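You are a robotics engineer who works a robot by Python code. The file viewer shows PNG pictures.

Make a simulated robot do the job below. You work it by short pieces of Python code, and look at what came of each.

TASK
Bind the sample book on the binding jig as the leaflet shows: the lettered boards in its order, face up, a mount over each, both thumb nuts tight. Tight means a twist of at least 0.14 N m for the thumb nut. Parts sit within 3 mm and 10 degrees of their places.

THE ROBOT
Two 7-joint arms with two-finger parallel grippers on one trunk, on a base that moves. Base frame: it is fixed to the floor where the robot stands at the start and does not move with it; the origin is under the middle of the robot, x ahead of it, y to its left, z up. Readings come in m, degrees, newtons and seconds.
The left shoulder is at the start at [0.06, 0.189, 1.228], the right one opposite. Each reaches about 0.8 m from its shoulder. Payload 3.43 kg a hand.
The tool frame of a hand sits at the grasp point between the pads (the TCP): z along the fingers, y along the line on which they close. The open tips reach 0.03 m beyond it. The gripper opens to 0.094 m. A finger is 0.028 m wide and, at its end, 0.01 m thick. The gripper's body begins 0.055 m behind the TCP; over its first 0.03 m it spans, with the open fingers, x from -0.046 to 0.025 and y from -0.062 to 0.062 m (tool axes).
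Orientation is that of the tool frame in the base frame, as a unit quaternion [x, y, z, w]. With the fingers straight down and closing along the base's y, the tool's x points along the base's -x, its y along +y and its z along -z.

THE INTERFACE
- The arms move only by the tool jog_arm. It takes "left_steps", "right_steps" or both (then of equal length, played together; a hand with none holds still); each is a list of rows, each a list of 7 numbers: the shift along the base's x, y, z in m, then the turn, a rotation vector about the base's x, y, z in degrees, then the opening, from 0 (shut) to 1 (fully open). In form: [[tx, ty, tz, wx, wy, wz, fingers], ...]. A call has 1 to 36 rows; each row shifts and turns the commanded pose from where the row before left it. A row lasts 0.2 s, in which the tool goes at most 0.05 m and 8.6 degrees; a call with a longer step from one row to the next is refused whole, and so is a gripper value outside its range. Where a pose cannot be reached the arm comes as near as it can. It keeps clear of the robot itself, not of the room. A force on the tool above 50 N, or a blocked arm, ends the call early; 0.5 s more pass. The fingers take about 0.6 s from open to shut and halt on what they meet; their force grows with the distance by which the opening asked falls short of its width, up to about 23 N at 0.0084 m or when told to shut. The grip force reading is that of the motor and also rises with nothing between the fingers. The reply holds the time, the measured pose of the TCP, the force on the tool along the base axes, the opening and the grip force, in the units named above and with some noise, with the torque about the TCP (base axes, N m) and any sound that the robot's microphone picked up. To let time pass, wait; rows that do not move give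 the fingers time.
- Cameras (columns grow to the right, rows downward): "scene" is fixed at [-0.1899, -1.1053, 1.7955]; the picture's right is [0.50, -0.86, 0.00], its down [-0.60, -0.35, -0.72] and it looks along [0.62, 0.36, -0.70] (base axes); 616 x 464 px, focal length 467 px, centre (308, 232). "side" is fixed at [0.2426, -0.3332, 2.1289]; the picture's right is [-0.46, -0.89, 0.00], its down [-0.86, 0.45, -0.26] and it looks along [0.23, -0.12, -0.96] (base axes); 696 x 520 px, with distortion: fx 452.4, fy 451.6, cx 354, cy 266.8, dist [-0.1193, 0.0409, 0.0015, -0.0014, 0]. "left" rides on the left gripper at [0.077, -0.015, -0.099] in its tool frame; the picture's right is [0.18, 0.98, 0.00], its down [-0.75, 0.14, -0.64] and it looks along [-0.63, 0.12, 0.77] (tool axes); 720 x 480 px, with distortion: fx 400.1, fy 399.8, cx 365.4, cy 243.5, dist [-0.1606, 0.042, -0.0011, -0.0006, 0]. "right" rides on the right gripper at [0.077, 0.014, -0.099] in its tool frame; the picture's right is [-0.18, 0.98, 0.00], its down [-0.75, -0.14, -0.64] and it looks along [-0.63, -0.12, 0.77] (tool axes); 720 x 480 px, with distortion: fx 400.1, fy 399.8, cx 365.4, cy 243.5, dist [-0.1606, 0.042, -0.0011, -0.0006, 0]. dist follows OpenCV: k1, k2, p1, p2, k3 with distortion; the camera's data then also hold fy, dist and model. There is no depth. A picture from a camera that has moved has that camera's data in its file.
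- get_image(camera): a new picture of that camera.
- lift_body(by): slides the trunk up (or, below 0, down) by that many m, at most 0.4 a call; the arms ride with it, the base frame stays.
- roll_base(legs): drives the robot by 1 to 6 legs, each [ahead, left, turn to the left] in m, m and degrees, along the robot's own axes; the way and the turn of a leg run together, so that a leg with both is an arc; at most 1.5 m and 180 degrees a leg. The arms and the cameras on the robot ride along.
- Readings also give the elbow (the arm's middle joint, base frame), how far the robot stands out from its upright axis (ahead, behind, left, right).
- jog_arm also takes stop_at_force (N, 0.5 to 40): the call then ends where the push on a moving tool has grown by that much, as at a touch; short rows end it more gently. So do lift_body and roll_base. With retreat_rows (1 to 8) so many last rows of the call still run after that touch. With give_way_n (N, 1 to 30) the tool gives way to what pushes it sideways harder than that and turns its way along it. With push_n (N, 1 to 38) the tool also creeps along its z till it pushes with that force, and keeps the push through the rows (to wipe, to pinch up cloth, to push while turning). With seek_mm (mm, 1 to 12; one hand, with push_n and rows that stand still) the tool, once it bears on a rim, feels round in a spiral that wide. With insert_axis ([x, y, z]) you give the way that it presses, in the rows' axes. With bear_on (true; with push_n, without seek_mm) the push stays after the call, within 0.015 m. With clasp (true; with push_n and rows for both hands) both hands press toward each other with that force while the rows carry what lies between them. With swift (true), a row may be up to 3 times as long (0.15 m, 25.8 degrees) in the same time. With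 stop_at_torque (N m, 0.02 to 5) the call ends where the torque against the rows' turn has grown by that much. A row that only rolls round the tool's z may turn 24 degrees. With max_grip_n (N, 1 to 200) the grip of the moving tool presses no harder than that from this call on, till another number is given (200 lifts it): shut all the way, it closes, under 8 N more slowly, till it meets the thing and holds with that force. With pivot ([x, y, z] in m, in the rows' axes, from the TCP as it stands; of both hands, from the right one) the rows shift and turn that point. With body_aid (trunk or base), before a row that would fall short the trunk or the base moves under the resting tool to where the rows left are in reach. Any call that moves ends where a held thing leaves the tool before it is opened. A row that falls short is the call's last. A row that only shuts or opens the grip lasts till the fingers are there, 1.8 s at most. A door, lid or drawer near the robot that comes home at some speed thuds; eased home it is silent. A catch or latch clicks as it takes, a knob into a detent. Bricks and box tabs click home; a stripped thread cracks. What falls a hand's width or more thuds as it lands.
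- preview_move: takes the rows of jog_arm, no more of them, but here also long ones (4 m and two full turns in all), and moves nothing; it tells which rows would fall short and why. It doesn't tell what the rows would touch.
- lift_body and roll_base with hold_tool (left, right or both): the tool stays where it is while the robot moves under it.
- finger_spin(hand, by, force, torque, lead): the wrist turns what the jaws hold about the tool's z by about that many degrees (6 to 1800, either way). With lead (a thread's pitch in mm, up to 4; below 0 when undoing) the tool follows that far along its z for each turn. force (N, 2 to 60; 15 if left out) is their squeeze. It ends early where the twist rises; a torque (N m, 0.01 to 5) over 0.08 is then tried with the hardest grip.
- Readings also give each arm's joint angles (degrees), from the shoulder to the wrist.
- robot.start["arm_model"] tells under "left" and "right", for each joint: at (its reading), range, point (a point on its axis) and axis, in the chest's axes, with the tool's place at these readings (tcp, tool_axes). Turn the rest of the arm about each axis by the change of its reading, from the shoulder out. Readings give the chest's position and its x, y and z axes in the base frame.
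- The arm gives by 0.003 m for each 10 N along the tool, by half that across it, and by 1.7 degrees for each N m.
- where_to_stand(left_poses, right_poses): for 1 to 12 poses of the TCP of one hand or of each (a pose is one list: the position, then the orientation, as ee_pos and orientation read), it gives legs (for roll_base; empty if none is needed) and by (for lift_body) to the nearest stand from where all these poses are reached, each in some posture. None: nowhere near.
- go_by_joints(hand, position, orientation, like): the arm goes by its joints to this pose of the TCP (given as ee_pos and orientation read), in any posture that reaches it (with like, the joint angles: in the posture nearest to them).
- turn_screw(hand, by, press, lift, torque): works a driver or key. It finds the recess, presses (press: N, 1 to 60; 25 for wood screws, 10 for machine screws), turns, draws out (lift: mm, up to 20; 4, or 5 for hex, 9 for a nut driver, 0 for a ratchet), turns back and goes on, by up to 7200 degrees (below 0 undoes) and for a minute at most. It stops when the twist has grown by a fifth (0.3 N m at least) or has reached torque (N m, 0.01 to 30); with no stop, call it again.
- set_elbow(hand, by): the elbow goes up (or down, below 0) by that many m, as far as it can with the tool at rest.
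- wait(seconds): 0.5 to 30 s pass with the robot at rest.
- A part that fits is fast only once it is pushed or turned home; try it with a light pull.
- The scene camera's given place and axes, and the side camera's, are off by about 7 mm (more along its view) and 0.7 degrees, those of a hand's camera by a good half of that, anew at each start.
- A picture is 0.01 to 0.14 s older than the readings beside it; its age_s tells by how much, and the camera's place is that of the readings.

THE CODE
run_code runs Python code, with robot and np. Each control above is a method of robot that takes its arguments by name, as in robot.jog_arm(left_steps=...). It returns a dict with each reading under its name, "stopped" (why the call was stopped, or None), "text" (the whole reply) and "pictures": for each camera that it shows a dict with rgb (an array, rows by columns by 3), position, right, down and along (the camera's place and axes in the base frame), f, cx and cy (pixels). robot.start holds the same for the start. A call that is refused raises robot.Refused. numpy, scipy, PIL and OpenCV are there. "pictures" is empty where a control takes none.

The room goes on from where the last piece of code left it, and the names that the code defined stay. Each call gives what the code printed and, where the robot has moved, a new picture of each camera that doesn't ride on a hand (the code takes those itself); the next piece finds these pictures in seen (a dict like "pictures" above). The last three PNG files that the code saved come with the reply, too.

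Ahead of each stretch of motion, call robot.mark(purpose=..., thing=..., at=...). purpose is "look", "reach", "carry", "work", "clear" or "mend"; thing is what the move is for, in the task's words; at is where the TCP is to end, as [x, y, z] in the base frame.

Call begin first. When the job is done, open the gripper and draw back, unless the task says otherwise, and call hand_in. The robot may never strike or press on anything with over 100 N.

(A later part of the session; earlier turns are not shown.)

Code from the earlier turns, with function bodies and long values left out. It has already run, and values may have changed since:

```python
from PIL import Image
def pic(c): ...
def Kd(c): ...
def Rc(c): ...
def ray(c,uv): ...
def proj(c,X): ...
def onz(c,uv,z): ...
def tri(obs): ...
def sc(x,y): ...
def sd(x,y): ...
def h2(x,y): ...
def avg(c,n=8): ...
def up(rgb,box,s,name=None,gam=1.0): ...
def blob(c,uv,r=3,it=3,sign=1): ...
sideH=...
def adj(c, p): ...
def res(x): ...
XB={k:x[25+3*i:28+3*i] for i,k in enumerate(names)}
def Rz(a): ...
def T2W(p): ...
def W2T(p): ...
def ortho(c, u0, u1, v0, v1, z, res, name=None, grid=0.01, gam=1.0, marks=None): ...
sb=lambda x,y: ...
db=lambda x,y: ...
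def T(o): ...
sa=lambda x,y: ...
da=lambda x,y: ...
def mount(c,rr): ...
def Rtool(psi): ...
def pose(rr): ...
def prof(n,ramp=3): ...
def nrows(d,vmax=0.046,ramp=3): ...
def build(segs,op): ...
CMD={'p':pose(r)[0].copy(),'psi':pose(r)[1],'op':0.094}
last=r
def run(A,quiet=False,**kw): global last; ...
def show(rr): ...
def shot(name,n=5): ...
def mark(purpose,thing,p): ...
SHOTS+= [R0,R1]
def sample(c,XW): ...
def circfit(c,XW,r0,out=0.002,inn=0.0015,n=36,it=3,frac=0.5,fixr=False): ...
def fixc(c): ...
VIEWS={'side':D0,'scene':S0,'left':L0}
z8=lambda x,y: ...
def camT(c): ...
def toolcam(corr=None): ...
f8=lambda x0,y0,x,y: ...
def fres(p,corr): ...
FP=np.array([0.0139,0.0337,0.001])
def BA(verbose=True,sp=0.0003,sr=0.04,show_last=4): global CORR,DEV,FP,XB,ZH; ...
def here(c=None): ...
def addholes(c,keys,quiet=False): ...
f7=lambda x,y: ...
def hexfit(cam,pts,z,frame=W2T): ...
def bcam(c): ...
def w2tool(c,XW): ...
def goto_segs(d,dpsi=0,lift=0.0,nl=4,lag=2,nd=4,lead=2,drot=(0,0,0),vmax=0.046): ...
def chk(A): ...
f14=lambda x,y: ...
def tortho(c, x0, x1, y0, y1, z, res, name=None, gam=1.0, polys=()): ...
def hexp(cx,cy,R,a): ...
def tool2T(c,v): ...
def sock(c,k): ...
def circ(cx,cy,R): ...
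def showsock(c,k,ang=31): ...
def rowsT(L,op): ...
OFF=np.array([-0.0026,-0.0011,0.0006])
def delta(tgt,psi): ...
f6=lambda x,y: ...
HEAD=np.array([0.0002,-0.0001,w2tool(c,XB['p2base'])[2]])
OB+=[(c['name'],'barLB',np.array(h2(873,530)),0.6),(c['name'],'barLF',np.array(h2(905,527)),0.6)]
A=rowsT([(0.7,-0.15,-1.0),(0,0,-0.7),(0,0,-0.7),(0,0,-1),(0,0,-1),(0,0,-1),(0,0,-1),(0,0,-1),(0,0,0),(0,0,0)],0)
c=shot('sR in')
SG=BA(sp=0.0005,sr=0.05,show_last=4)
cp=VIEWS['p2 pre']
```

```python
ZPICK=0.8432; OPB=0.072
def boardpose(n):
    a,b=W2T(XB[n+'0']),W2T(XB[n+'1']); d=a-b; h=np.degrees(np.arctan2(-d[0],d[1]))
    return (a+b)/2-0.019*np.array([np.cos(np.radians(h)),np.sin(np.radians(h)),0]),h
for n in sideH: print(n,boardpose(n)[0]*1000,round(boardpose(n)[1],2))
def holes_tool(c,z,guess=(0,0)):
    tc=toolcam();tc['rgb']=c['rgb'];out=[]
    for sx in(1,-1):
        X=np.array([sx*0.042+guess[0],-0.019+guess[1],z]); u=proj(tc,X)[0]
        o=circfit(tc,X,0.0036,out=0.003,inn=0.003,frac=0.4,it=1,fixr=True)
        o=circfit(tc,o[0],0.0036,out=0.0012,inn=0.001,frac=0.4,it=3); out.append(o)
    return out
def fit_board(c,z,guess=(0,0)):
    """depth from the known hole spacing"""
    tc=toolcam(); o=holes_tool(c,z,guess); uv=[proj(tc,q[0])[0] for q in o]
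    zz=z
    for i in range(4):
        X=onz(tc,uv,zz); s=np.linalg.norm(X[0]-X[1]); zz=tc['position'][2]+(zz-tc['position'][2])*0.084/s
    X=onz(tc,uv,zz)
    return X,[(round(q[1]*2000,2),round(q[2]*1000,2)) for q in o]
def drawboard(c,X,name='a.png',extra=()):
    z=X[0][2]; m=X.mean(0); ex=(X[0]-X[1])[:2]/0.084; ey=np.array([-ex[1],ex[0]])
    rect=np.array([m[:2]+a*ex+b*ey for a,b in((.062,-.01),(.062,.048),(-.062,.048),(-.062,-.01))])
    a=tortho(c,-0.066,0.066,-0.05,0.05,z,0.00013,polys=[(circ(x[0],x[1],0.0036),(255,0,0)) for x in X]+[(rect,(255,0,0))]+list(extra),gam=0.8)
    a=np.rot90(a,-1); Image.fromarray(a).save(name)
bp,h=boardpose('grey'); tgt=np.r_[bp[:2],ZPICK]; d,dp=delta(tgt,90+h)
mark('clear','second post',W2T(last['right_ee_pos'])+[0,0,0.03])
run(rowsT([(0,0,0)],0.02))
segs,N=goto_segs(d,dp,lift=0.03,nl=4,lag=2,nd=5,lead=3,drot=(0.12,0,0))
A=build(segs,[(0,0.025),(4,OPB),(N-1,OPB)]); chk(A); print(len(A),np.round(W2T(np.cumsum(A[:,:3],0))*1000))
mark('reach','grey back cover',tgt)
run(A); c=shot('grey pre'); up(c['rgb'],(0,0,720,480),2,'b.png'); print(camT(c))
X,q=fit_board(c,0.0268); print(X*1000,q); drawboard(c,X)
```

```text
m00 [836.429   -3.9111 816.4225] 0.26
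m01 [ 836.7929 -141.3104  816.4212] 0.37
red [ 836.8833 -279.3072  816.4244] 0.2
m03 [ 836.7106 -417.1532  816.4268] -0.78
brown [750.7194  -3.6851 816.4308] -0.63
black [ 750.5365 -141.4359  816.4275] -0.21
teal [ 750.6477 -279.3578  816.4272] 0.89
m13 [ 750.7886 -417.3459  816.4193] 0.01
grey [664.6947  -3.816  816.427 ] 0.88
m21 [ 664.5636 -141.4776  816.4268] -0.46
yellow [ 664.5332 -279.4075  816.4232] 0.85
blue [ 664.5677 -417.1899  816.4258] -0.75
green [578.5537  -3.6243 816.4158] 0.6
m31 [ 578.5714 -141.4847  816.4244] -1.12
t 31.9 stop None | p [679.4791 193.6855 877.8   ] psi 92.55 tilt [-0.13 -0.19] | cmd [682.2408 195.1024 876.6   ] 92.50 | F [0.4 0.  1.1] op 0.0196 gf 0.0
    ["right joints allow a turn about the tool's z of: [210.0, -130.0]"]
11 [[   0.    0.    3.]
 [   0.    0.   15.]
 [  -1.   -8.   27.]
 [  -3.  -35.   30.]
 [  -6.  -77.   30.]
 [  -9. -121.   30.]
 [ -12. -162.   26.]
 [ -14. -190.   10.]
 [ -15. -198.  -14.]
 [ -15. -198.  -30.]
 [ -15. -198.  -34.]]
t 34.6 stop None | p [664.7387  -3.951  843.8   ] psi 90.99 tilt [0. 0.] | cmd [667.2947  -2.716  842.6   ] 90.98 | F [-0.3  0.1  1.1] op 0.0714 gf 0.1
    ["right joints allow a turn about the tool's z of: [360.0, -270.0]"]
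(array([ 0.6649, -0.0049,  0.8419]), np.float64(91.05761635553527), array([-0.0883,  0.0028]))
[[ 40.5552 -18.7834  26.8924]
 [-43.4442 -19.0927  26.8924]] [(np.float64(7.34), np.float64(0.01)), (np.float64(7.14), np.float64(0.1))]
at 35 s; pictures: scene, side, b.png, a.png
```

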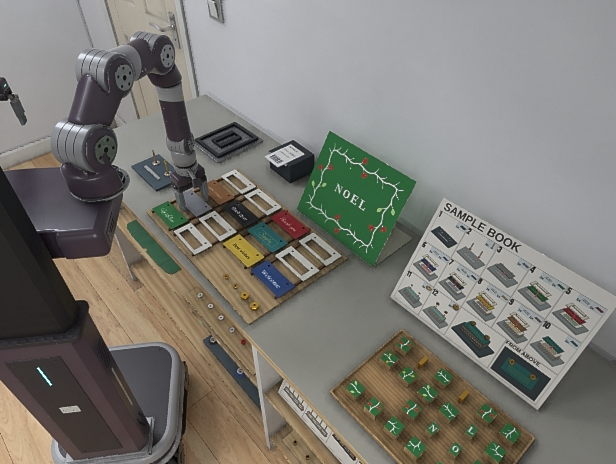

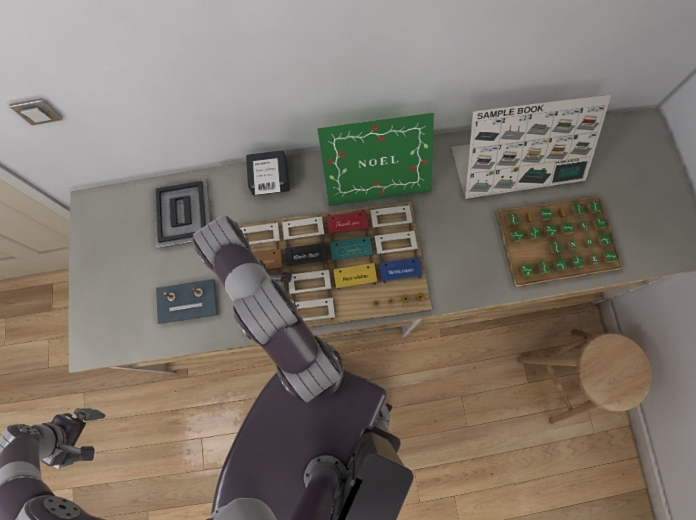

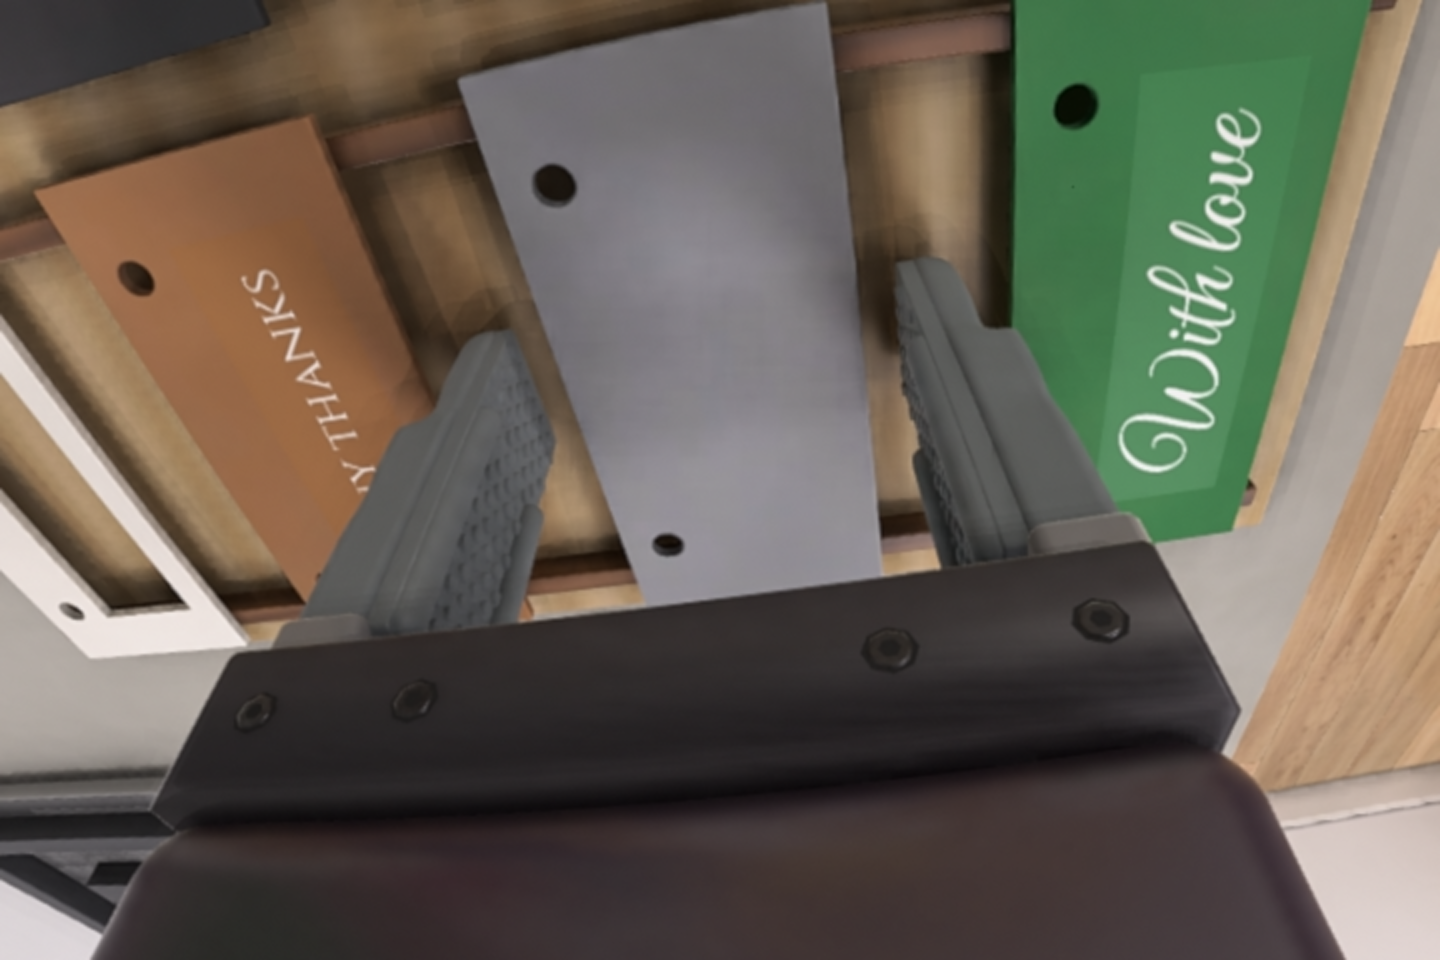

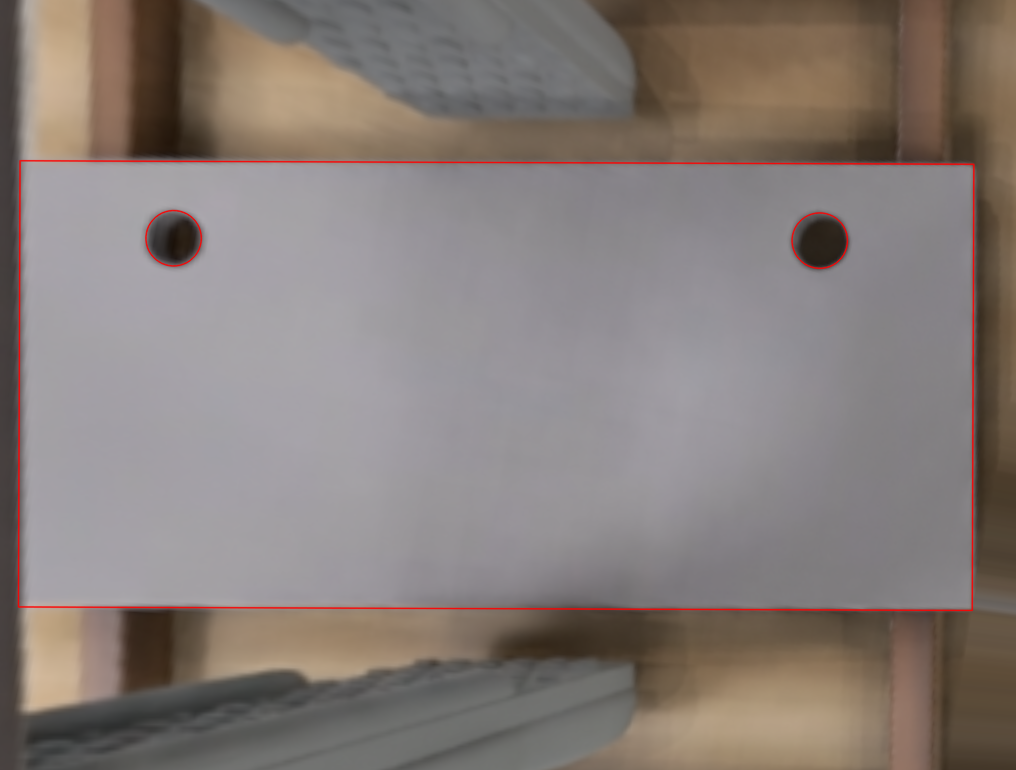

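```python
addholes(c,['grey0','grey1','brown1','green1','m000'],quiet=True)
OPG=0.051
run(rowsT([(0,0,0)],OPG)); c=shot('grey grip',3); X,q=fit_board(c,0.0268); print(X*1000,q)
ZTIP=0.8672
def posts(): return W2T(XB['sR']),W2T(XB['sL'])   # order as the holes: +x (right), -x (left)
def place_target(X):
    a,b=posts(); dw=b-a; hw=np.degrees(np.arctan2(dw[1],dw[0]))
    dt=X[1]-X[0]; ht=np.degrees(np.arctan2(dt[1],-dt[0]))   # at psi=0 the tool's -x is +u, its y is +v
    psi=hw-ht; R=Rz(psi)@np.diag([-1.,1,-1])
    return ((a+b)/2-R@X.mean(0))[:2],psi
def carry(X,thing,zend):
    xy,psi=place_target(X); tgt=np.r_[xy,ZTIP+X[0][2]+0.0025+0.006]; d,dp=delta(tgt,psi)
    segs,N=goto_segs(d,dp,lift=d[2]+0.012,nl=5,lag=1,nd=3,lead=2)
    A=build(segs,[(0,OPG),(N,OPG)]); chk(A)
    mark('carry',thing,np.r_[xy,zend]); run(A); return tgt,psi,A
assert 0.05<last['right_opening']<0.06
tgt,psi,A=carry(X,'grey back cover onto the posts',0.8135+0.0294); print(tgt*1000,psi); print(np.round(W2T(np.cumsum(A[:,:3],0))*1000))
c=shot('grey hover'); up(c['rgb'],(0,0,720,480),2,'b.png'); print(camT(c))
X,q=fit_board(c,X[0][2],(X.mean(0)[0],0)); print(X*1000,q); drawboard(c,X)
for k in('sR','sL'): print(k,w2tool(c,XB[k]+[0,0,ZTIP-XB[k][2]])*1000)
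```

```text
t 35.5 stop None | p [664.5167  -3.9243 843.8   ] psi 90.99 tilt [-0.09  0.07] | cmd [667.2947  -2.716  842.6   ] 90.98 | F [ 0.1  0.8 -0.4] op 0.0571 gf 13.7
    ["right joints allow a turn about the tool's z of: [360.0, -270.0]"]
[[ 40.7179 -18.8553  26.8194]
 [-43.282  -19.0136  26.8194]] [(np.float64(7.32), np.float64(0.0)), (np.float64(7.16), np.float64(0.03))]
t 37.8 stop None | p [658.6807 234.5672 902.8   ] psi 90.99 tilt [-0.09  0.07] | cmd [661.8689 234.8133 901.9194] 91.22 | F [ 0.2  0.6 -0.9] op 0.0571 gf 13.8
    ["right joints allow a turn about the tool's z of: [200.0, -130.0]"]
[659.2689 233.7133 902.5194] 91.12053435468498
[[  0.   0.   5.]
 [ -0.   7.  22.]
 [ -1.  35.  49.]
 [ -2.  76.  67.]
 [ -3. 119.  71.]
 [ -4. 162.  71.]
 [ -5. 203.  71.]
 [ -5. 230.  69.]
 [ -5. 238.  61.]
 [ -5. 238.  59.]
 [ -5. 238.  59.]]
(array([0.6598, 0.2337, 0.902 ]), np.float64(91.09897281197942), array([-0.1854, -0.1751]))
[[ 40.6852 -18.912   26.9647]
 [-43.3146 -19.0736  26.9647]] [(np.float64(7.49), np.float64(0.0)), (np.float64(7.33), np.float64(0.1))]
sR [ 40.6592 -18.4694  34.8825]
sL [-43.4507 -18.5954  34.6303]
at 38 s; pictures: scene, side, b.png, a.png
```

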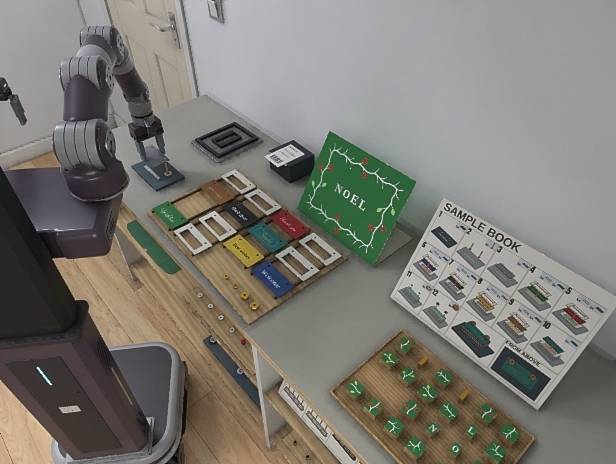

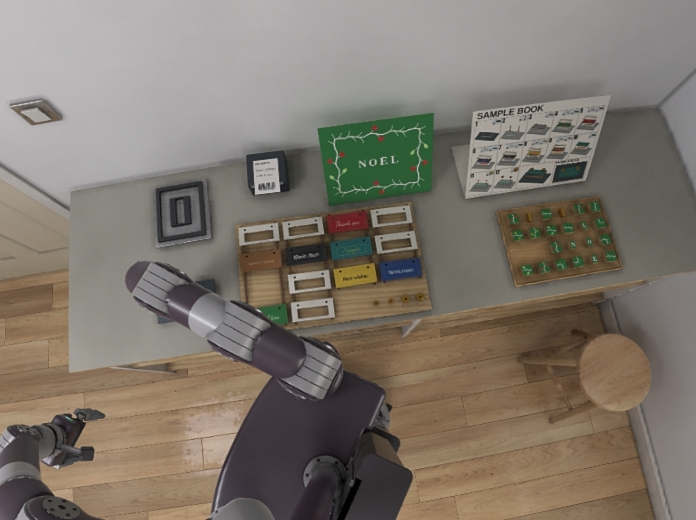

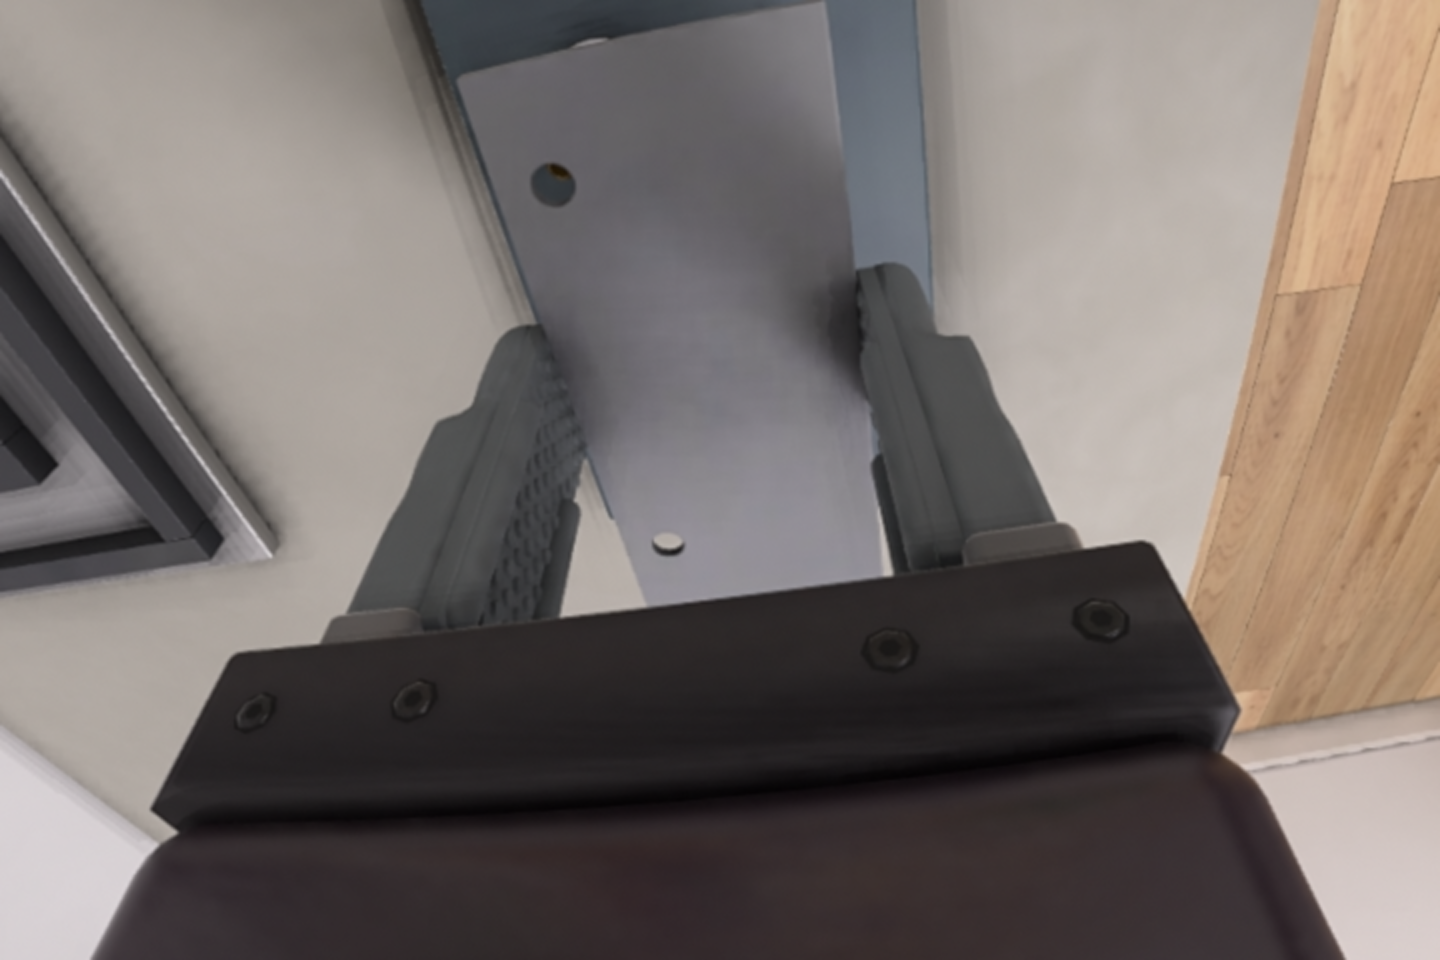

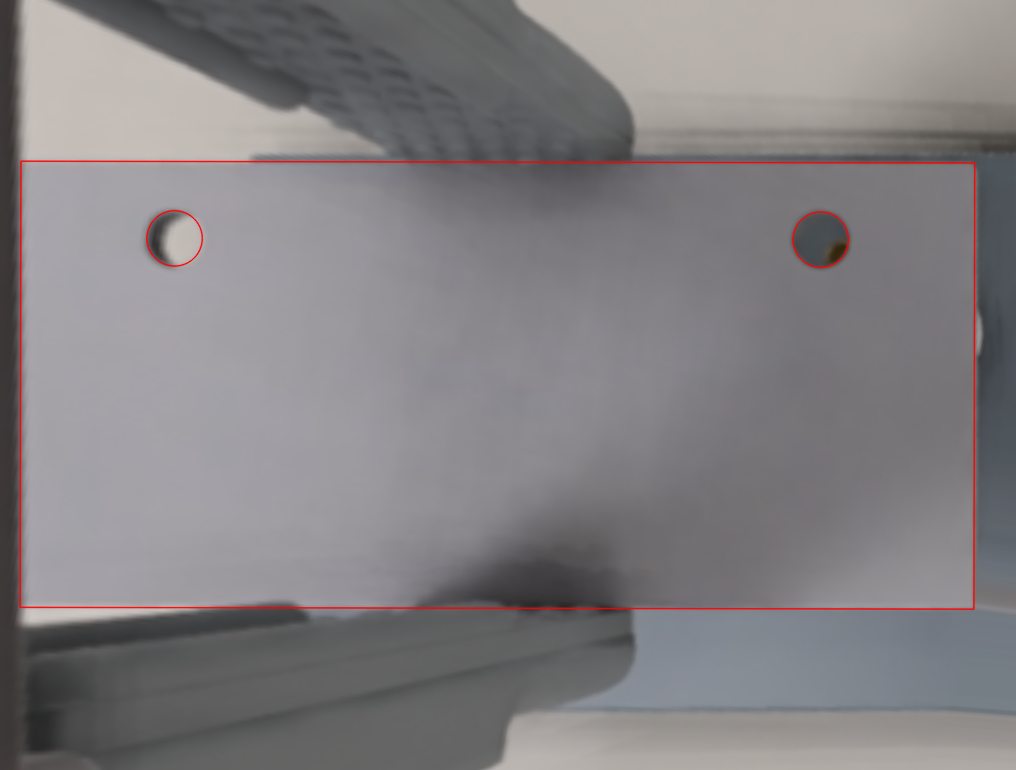

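```python
def holeview(c,X,name='a.png'):
    ims=[]
    for i,k in enumerate(('sR','sL')):
        t=w2tool(c,XB[k]+[0,0,ZTIP-XB[k][2]]); tc=toolcam()
        def on(P2,z): return onz(tc,proj(tc,np.c_[P2,np.full(len(P2),z)]),X[i][2])[:,:2]
        polys=[(circ(X[i][0],X[i][1],0.0036),(255,0,0)),(on(circ(t[0],t[1],0.0018),t[2]),(0,255,255)),(on(circ(X[i][0],X[i][1],0.0018),t[2]),(0,255,0))]
        ims.append(np.rot90(tortho(c,X[i][0]-0.008,X[i][0]+0.008,X[i][1]-0.007,X[i][1]+0.007,X[i][2],0.000025,polys=polys,gam=0.7),-1))
    Image.fromarray(np.hstack(ims[::-1])).save(name)
holeview(c,X)
a=[up(s_['rgb'],(int(u[0])-25,int(u[1])-25,int(u[0])+25,int(u[1])+25),9) for s_,u in((VIEWS['sL hover'],h2(255,462)),(VIEWS['sR near'],h2(343,630)),(c,h2(272,555)))]
Image.fromarray(np.hstack(a)).save('b.png')
```

```text
at 38 s; pictures: a.png, b.png
```

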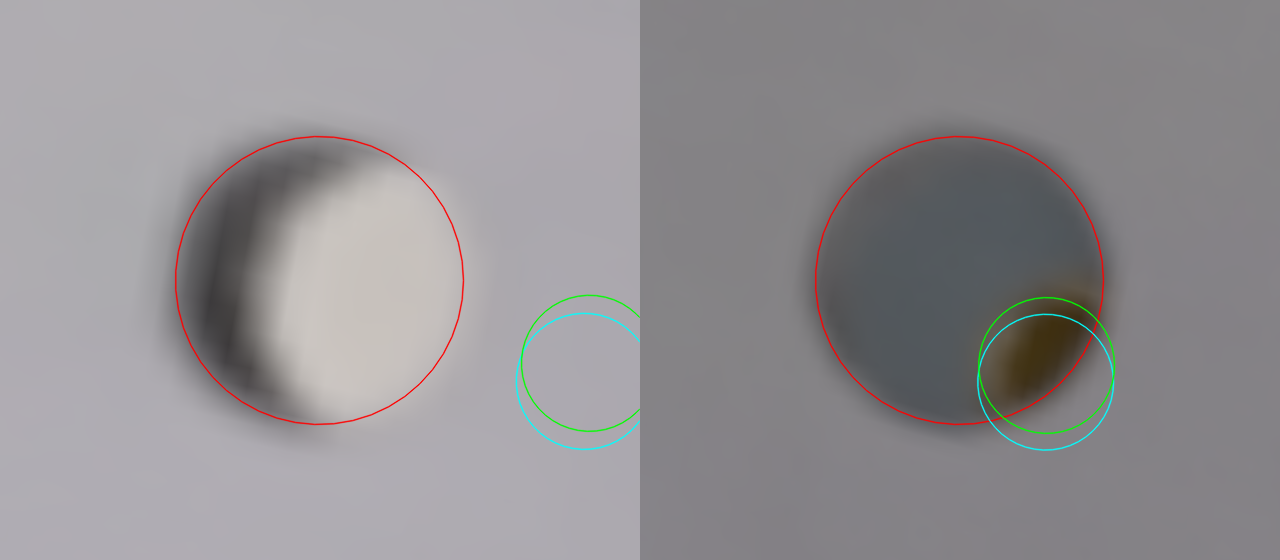

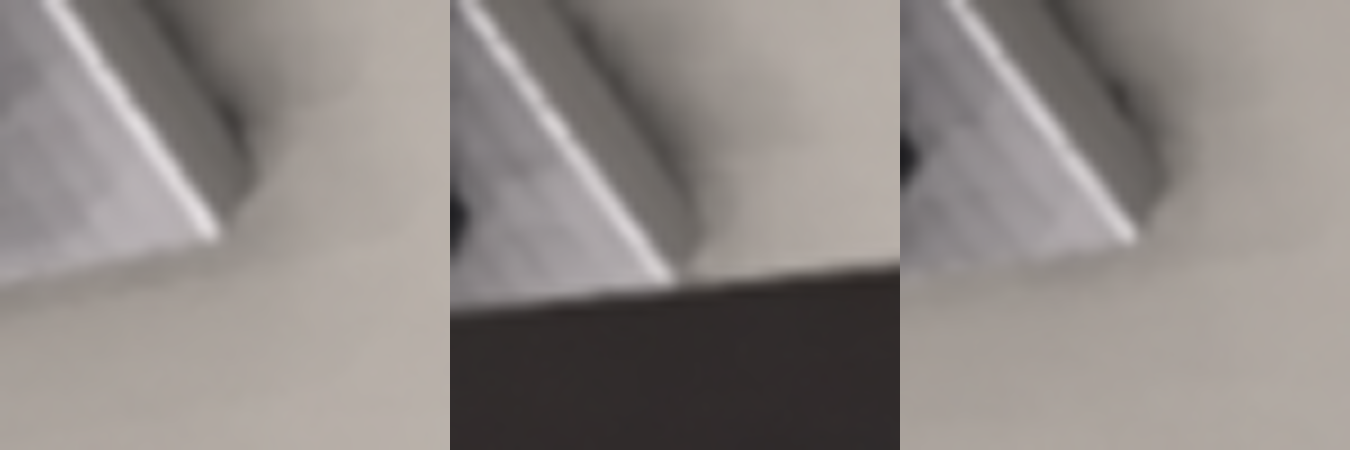

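```python
A=rowsT([(0,0,-3),(0,0,-3),(0,0,-3.5),(0,0,-4.5)],OPG)
run(A,stop_at_force=3.5); c=shot('grey thread',3); print(camT(c))
holeview(c,X); up(c['rgb'],(200,0,500,320),3.5,'b.png')
```

```text
t 39.0 stop None | p [660.6311 235.0531 888.4   ] psi 90.99 tilt [-0.09  0.07] | cmd [661.8689 234.8133 887.9194] 91.22 | F [ 0.3 -0.4  0.2] op 0.0571 gf 13.3
    ["right joints allow a turn about the tool's z of: [200.0, -130.0]"]
(array([0.6601, 0.2348, 0.8873]), np.float64(91.04641468707061), array([-0.1602, -0.2708]))
at 39 s; pictures: scene, side, a.png, b.png
```

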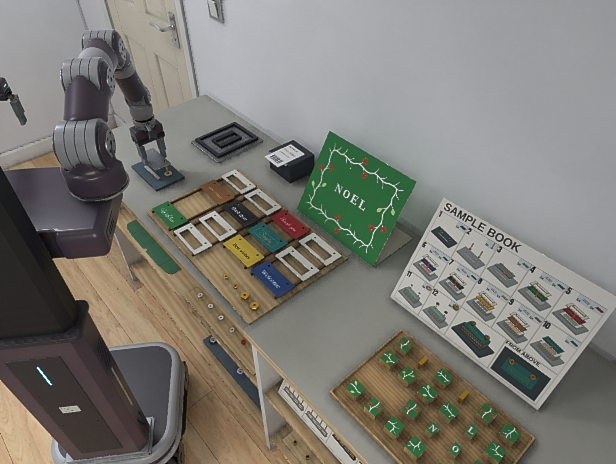

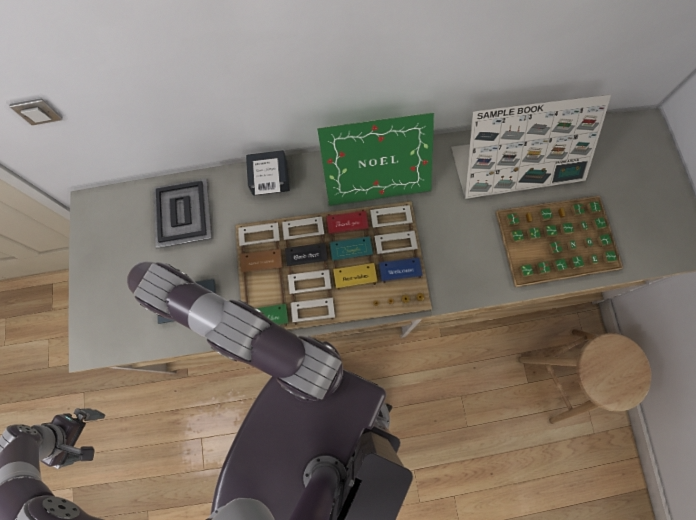

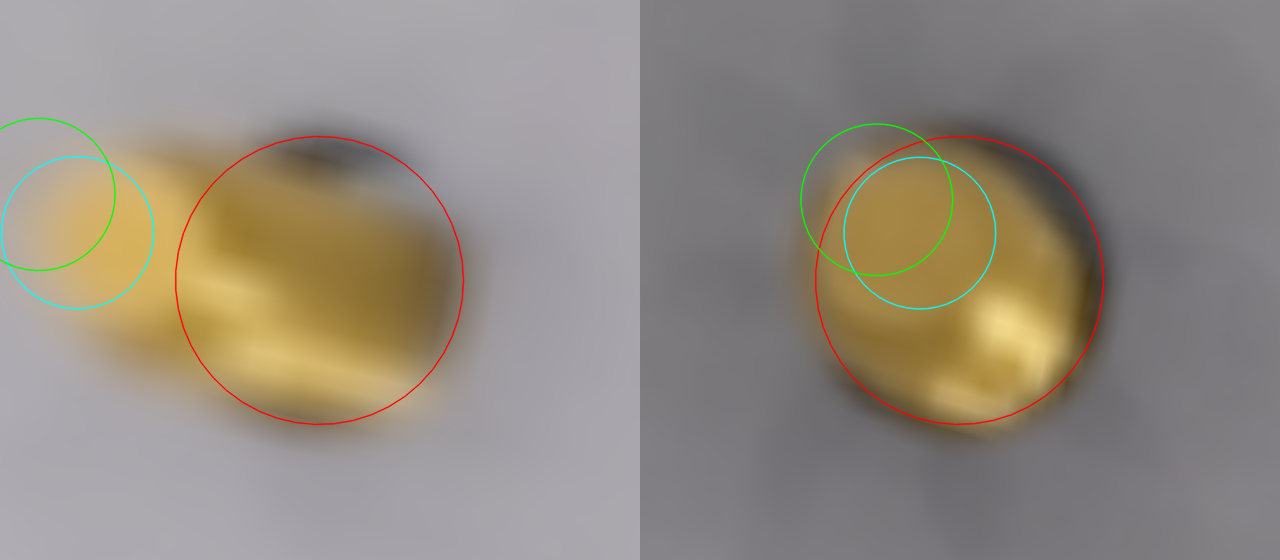

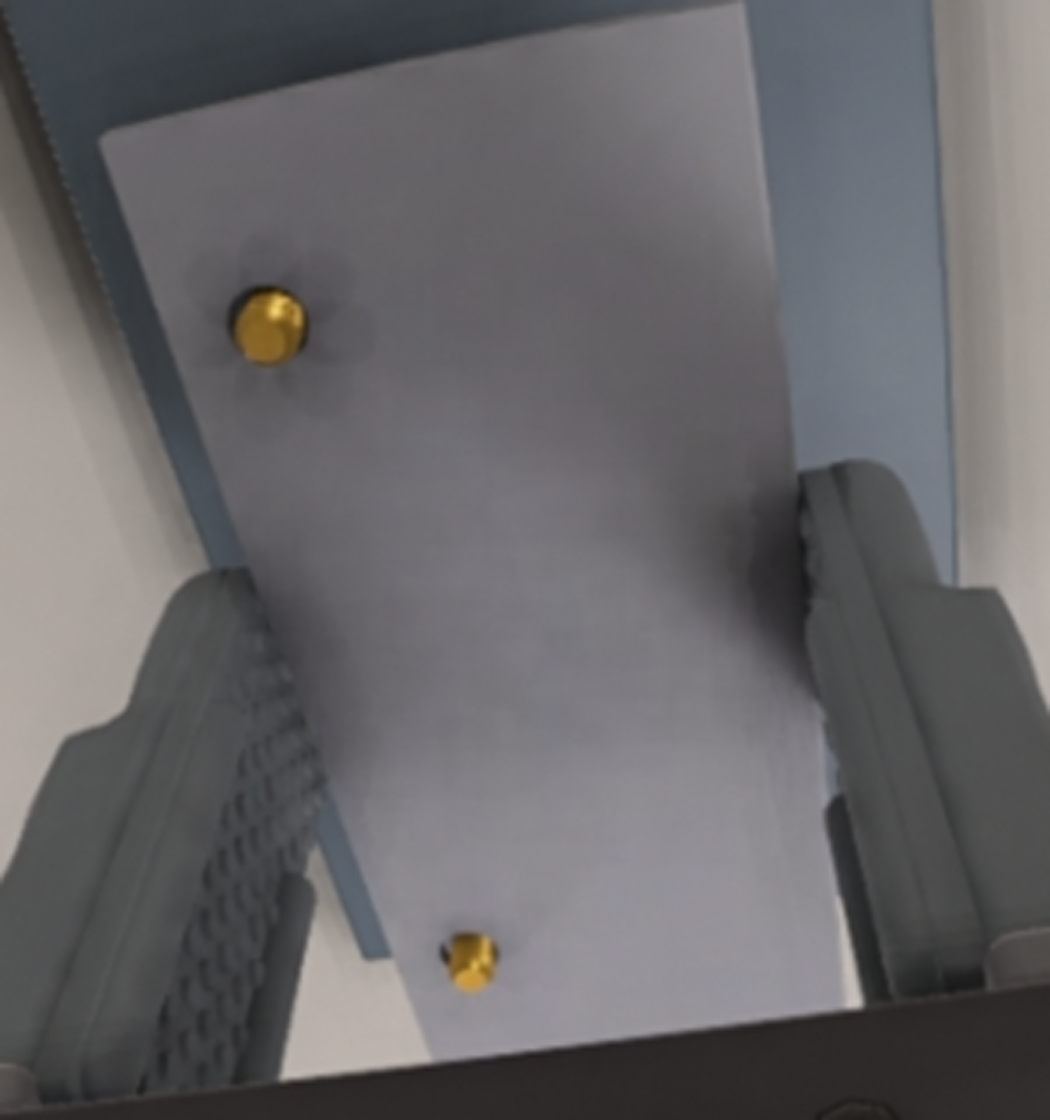

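```python
zend=0.81345+X[0][2]+0.0025+0.0005; dz=(zend-OFF[2]-CMD['p'][2])*1000; print(dz)
A=rowsT([(-0.25,-0.1,dz/9),(-0.25,-0.1,dz/9)]+[(0,0,dz/9)]*7,OPG)
run(A,stop_at_force=4); c=shot('grey down',3); print(camT(c))
up(c['rgb'],(0,0,720,480),2,'b.png')
```

```text
-45.104690939879674
t 41.2 stop None | p [658.7621 233.7466 844.3   ] psi 90.99 tilt [-0.09  0.07] | cmd [661.3689 234.6133 842.8147] 91.22 | F [-0.4  0.2  0.6] op 0.0571 gf 14.3
    ["right joints allow a turn about the tool's z of: [200.0, -130.0]"]
(array([0.6586, 0.2342, 0.8436]), np.float64(91.06410072690939), array([-0.1568, -0.118 ]))
at 41 s; pictures: scene, side, b.png
```

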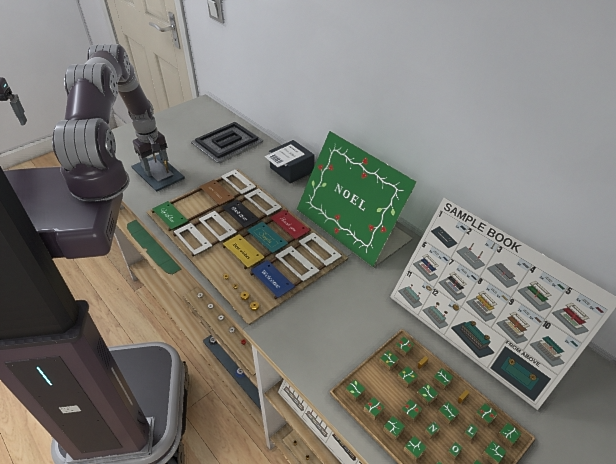

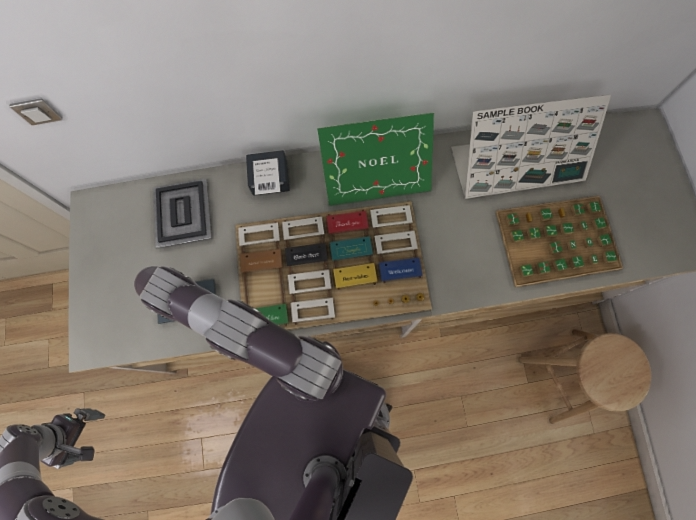

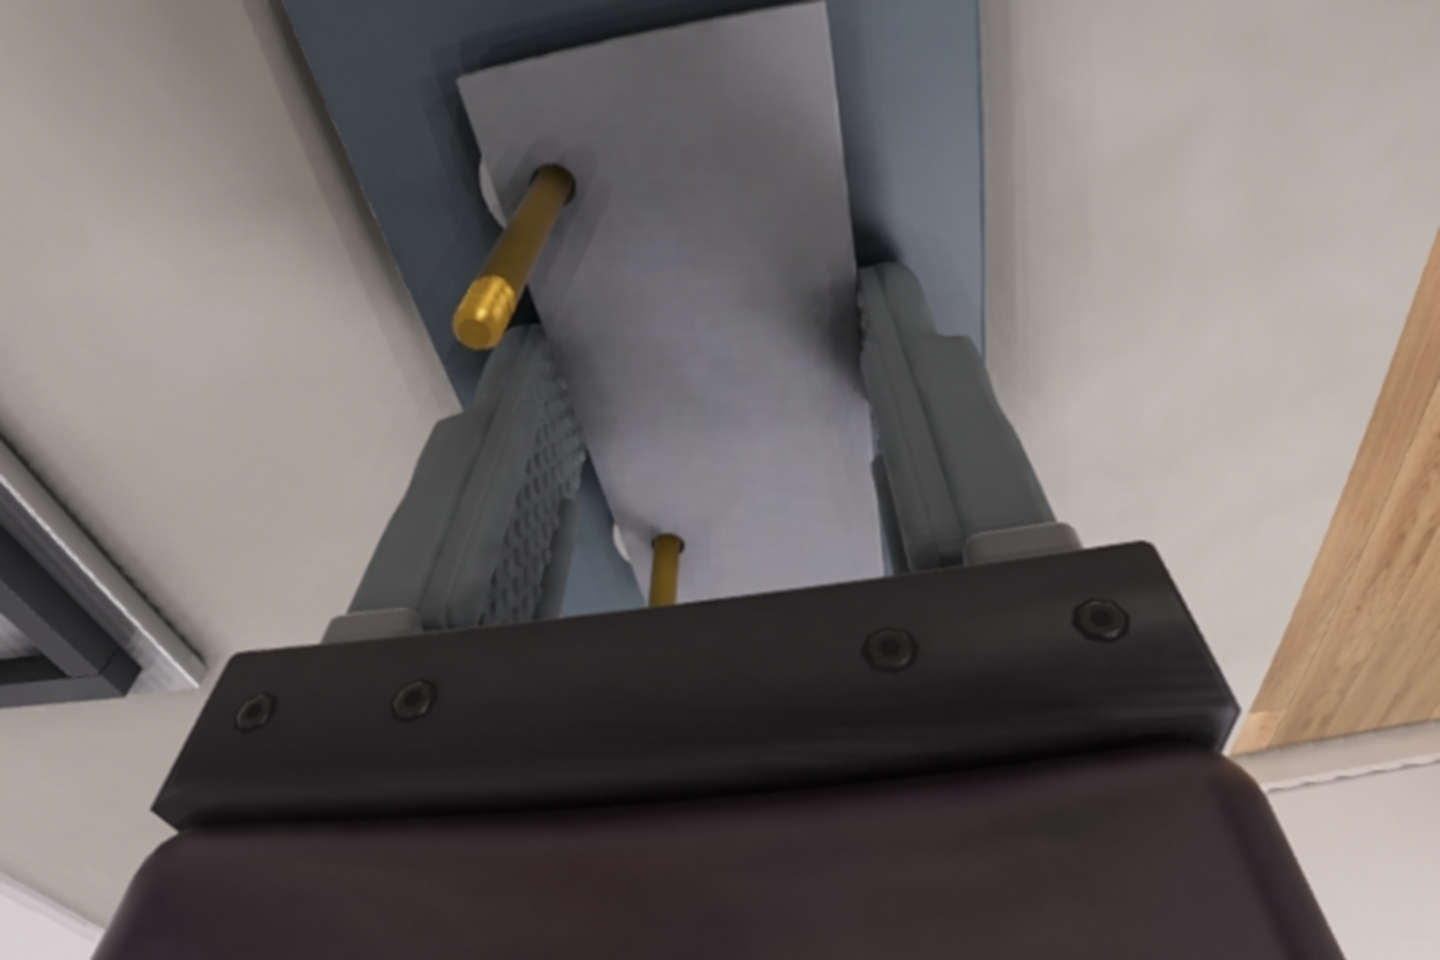

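```python
def tipfit(c,k='sR'):
    cc=fixc(c); X0=XB[k].copy(); X0[2]=ZTIP
    return X0
def release(thing):
    mark('clear',thing,W2T(last['right_ee_pos'])+[0,0,0.06])
    run(rowsT([(0,0,0)],0.068)); c=shot(thing+' rel',3); return c
def reach_board(n,thing):
    bp,h=boardpose(n); tgt=np.r_[bp[:2],ZPICK]; d,dp=delta(tgt,90+h)
    lift=ZTIP+FP[1]+0.008-(CMD['p'][2]+OFF[2])
    segs,N=goto_segs(d,dp,lift=lift,nl=4,lag=3 if lift>0.035 else 2,nd=5,lead=3)
    A=build(segs,[(0,0.069),(3,OPB),(N-1,OPB)]); chk(A)
    mark('reach',thing,tgt); run(A); c=shot(n+' pre',3)
    X,q=fit_board(c,0.0268); print(n,np.round(X.ravel()*1000,2),q); return c,X
cr=release('grey back cover'); up(cr['rgb'],(200,0,500,320),3.5,'a.png')
c,X=reach_board('green','green board'); up(c['rgb'],(0,0,720,480),1.5,'b.png')
```

```text
t 41.8 stop None | p [658.7017 233.6188 844.4   ] psi 90.99 tilt [-0.07 -0.09] | cmd [661.3689 234.6133 842.8147] 91.22 | F [0.5 0.3 0.3] op 0.0684 gf 0.1
    ["right joints allow a turn about the tool's z of: [200.0, -130.0]"]
t 44.9 stop None | p [578.1307  -2.3526 844.5   ] psi 90.48 tilt [-0.07 -0.09] | cmd [581.1537  -2.5243 842.6   ] 90.70 | F [-0.  -0.2  0.2] op 0.0724 gf 0.0
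    ["right joints allow a turn about the tool's z of: [360.0, -280.0]"]
green [ 41.57 -19.56  26.77 -42.43 -19.32  26.77] [(np.float64(7.37), np.float64(0.0)), (np.float64(7.19), np.float64(0.0))]
at 45 s; pictures: scene, side, a.png, b.png
```

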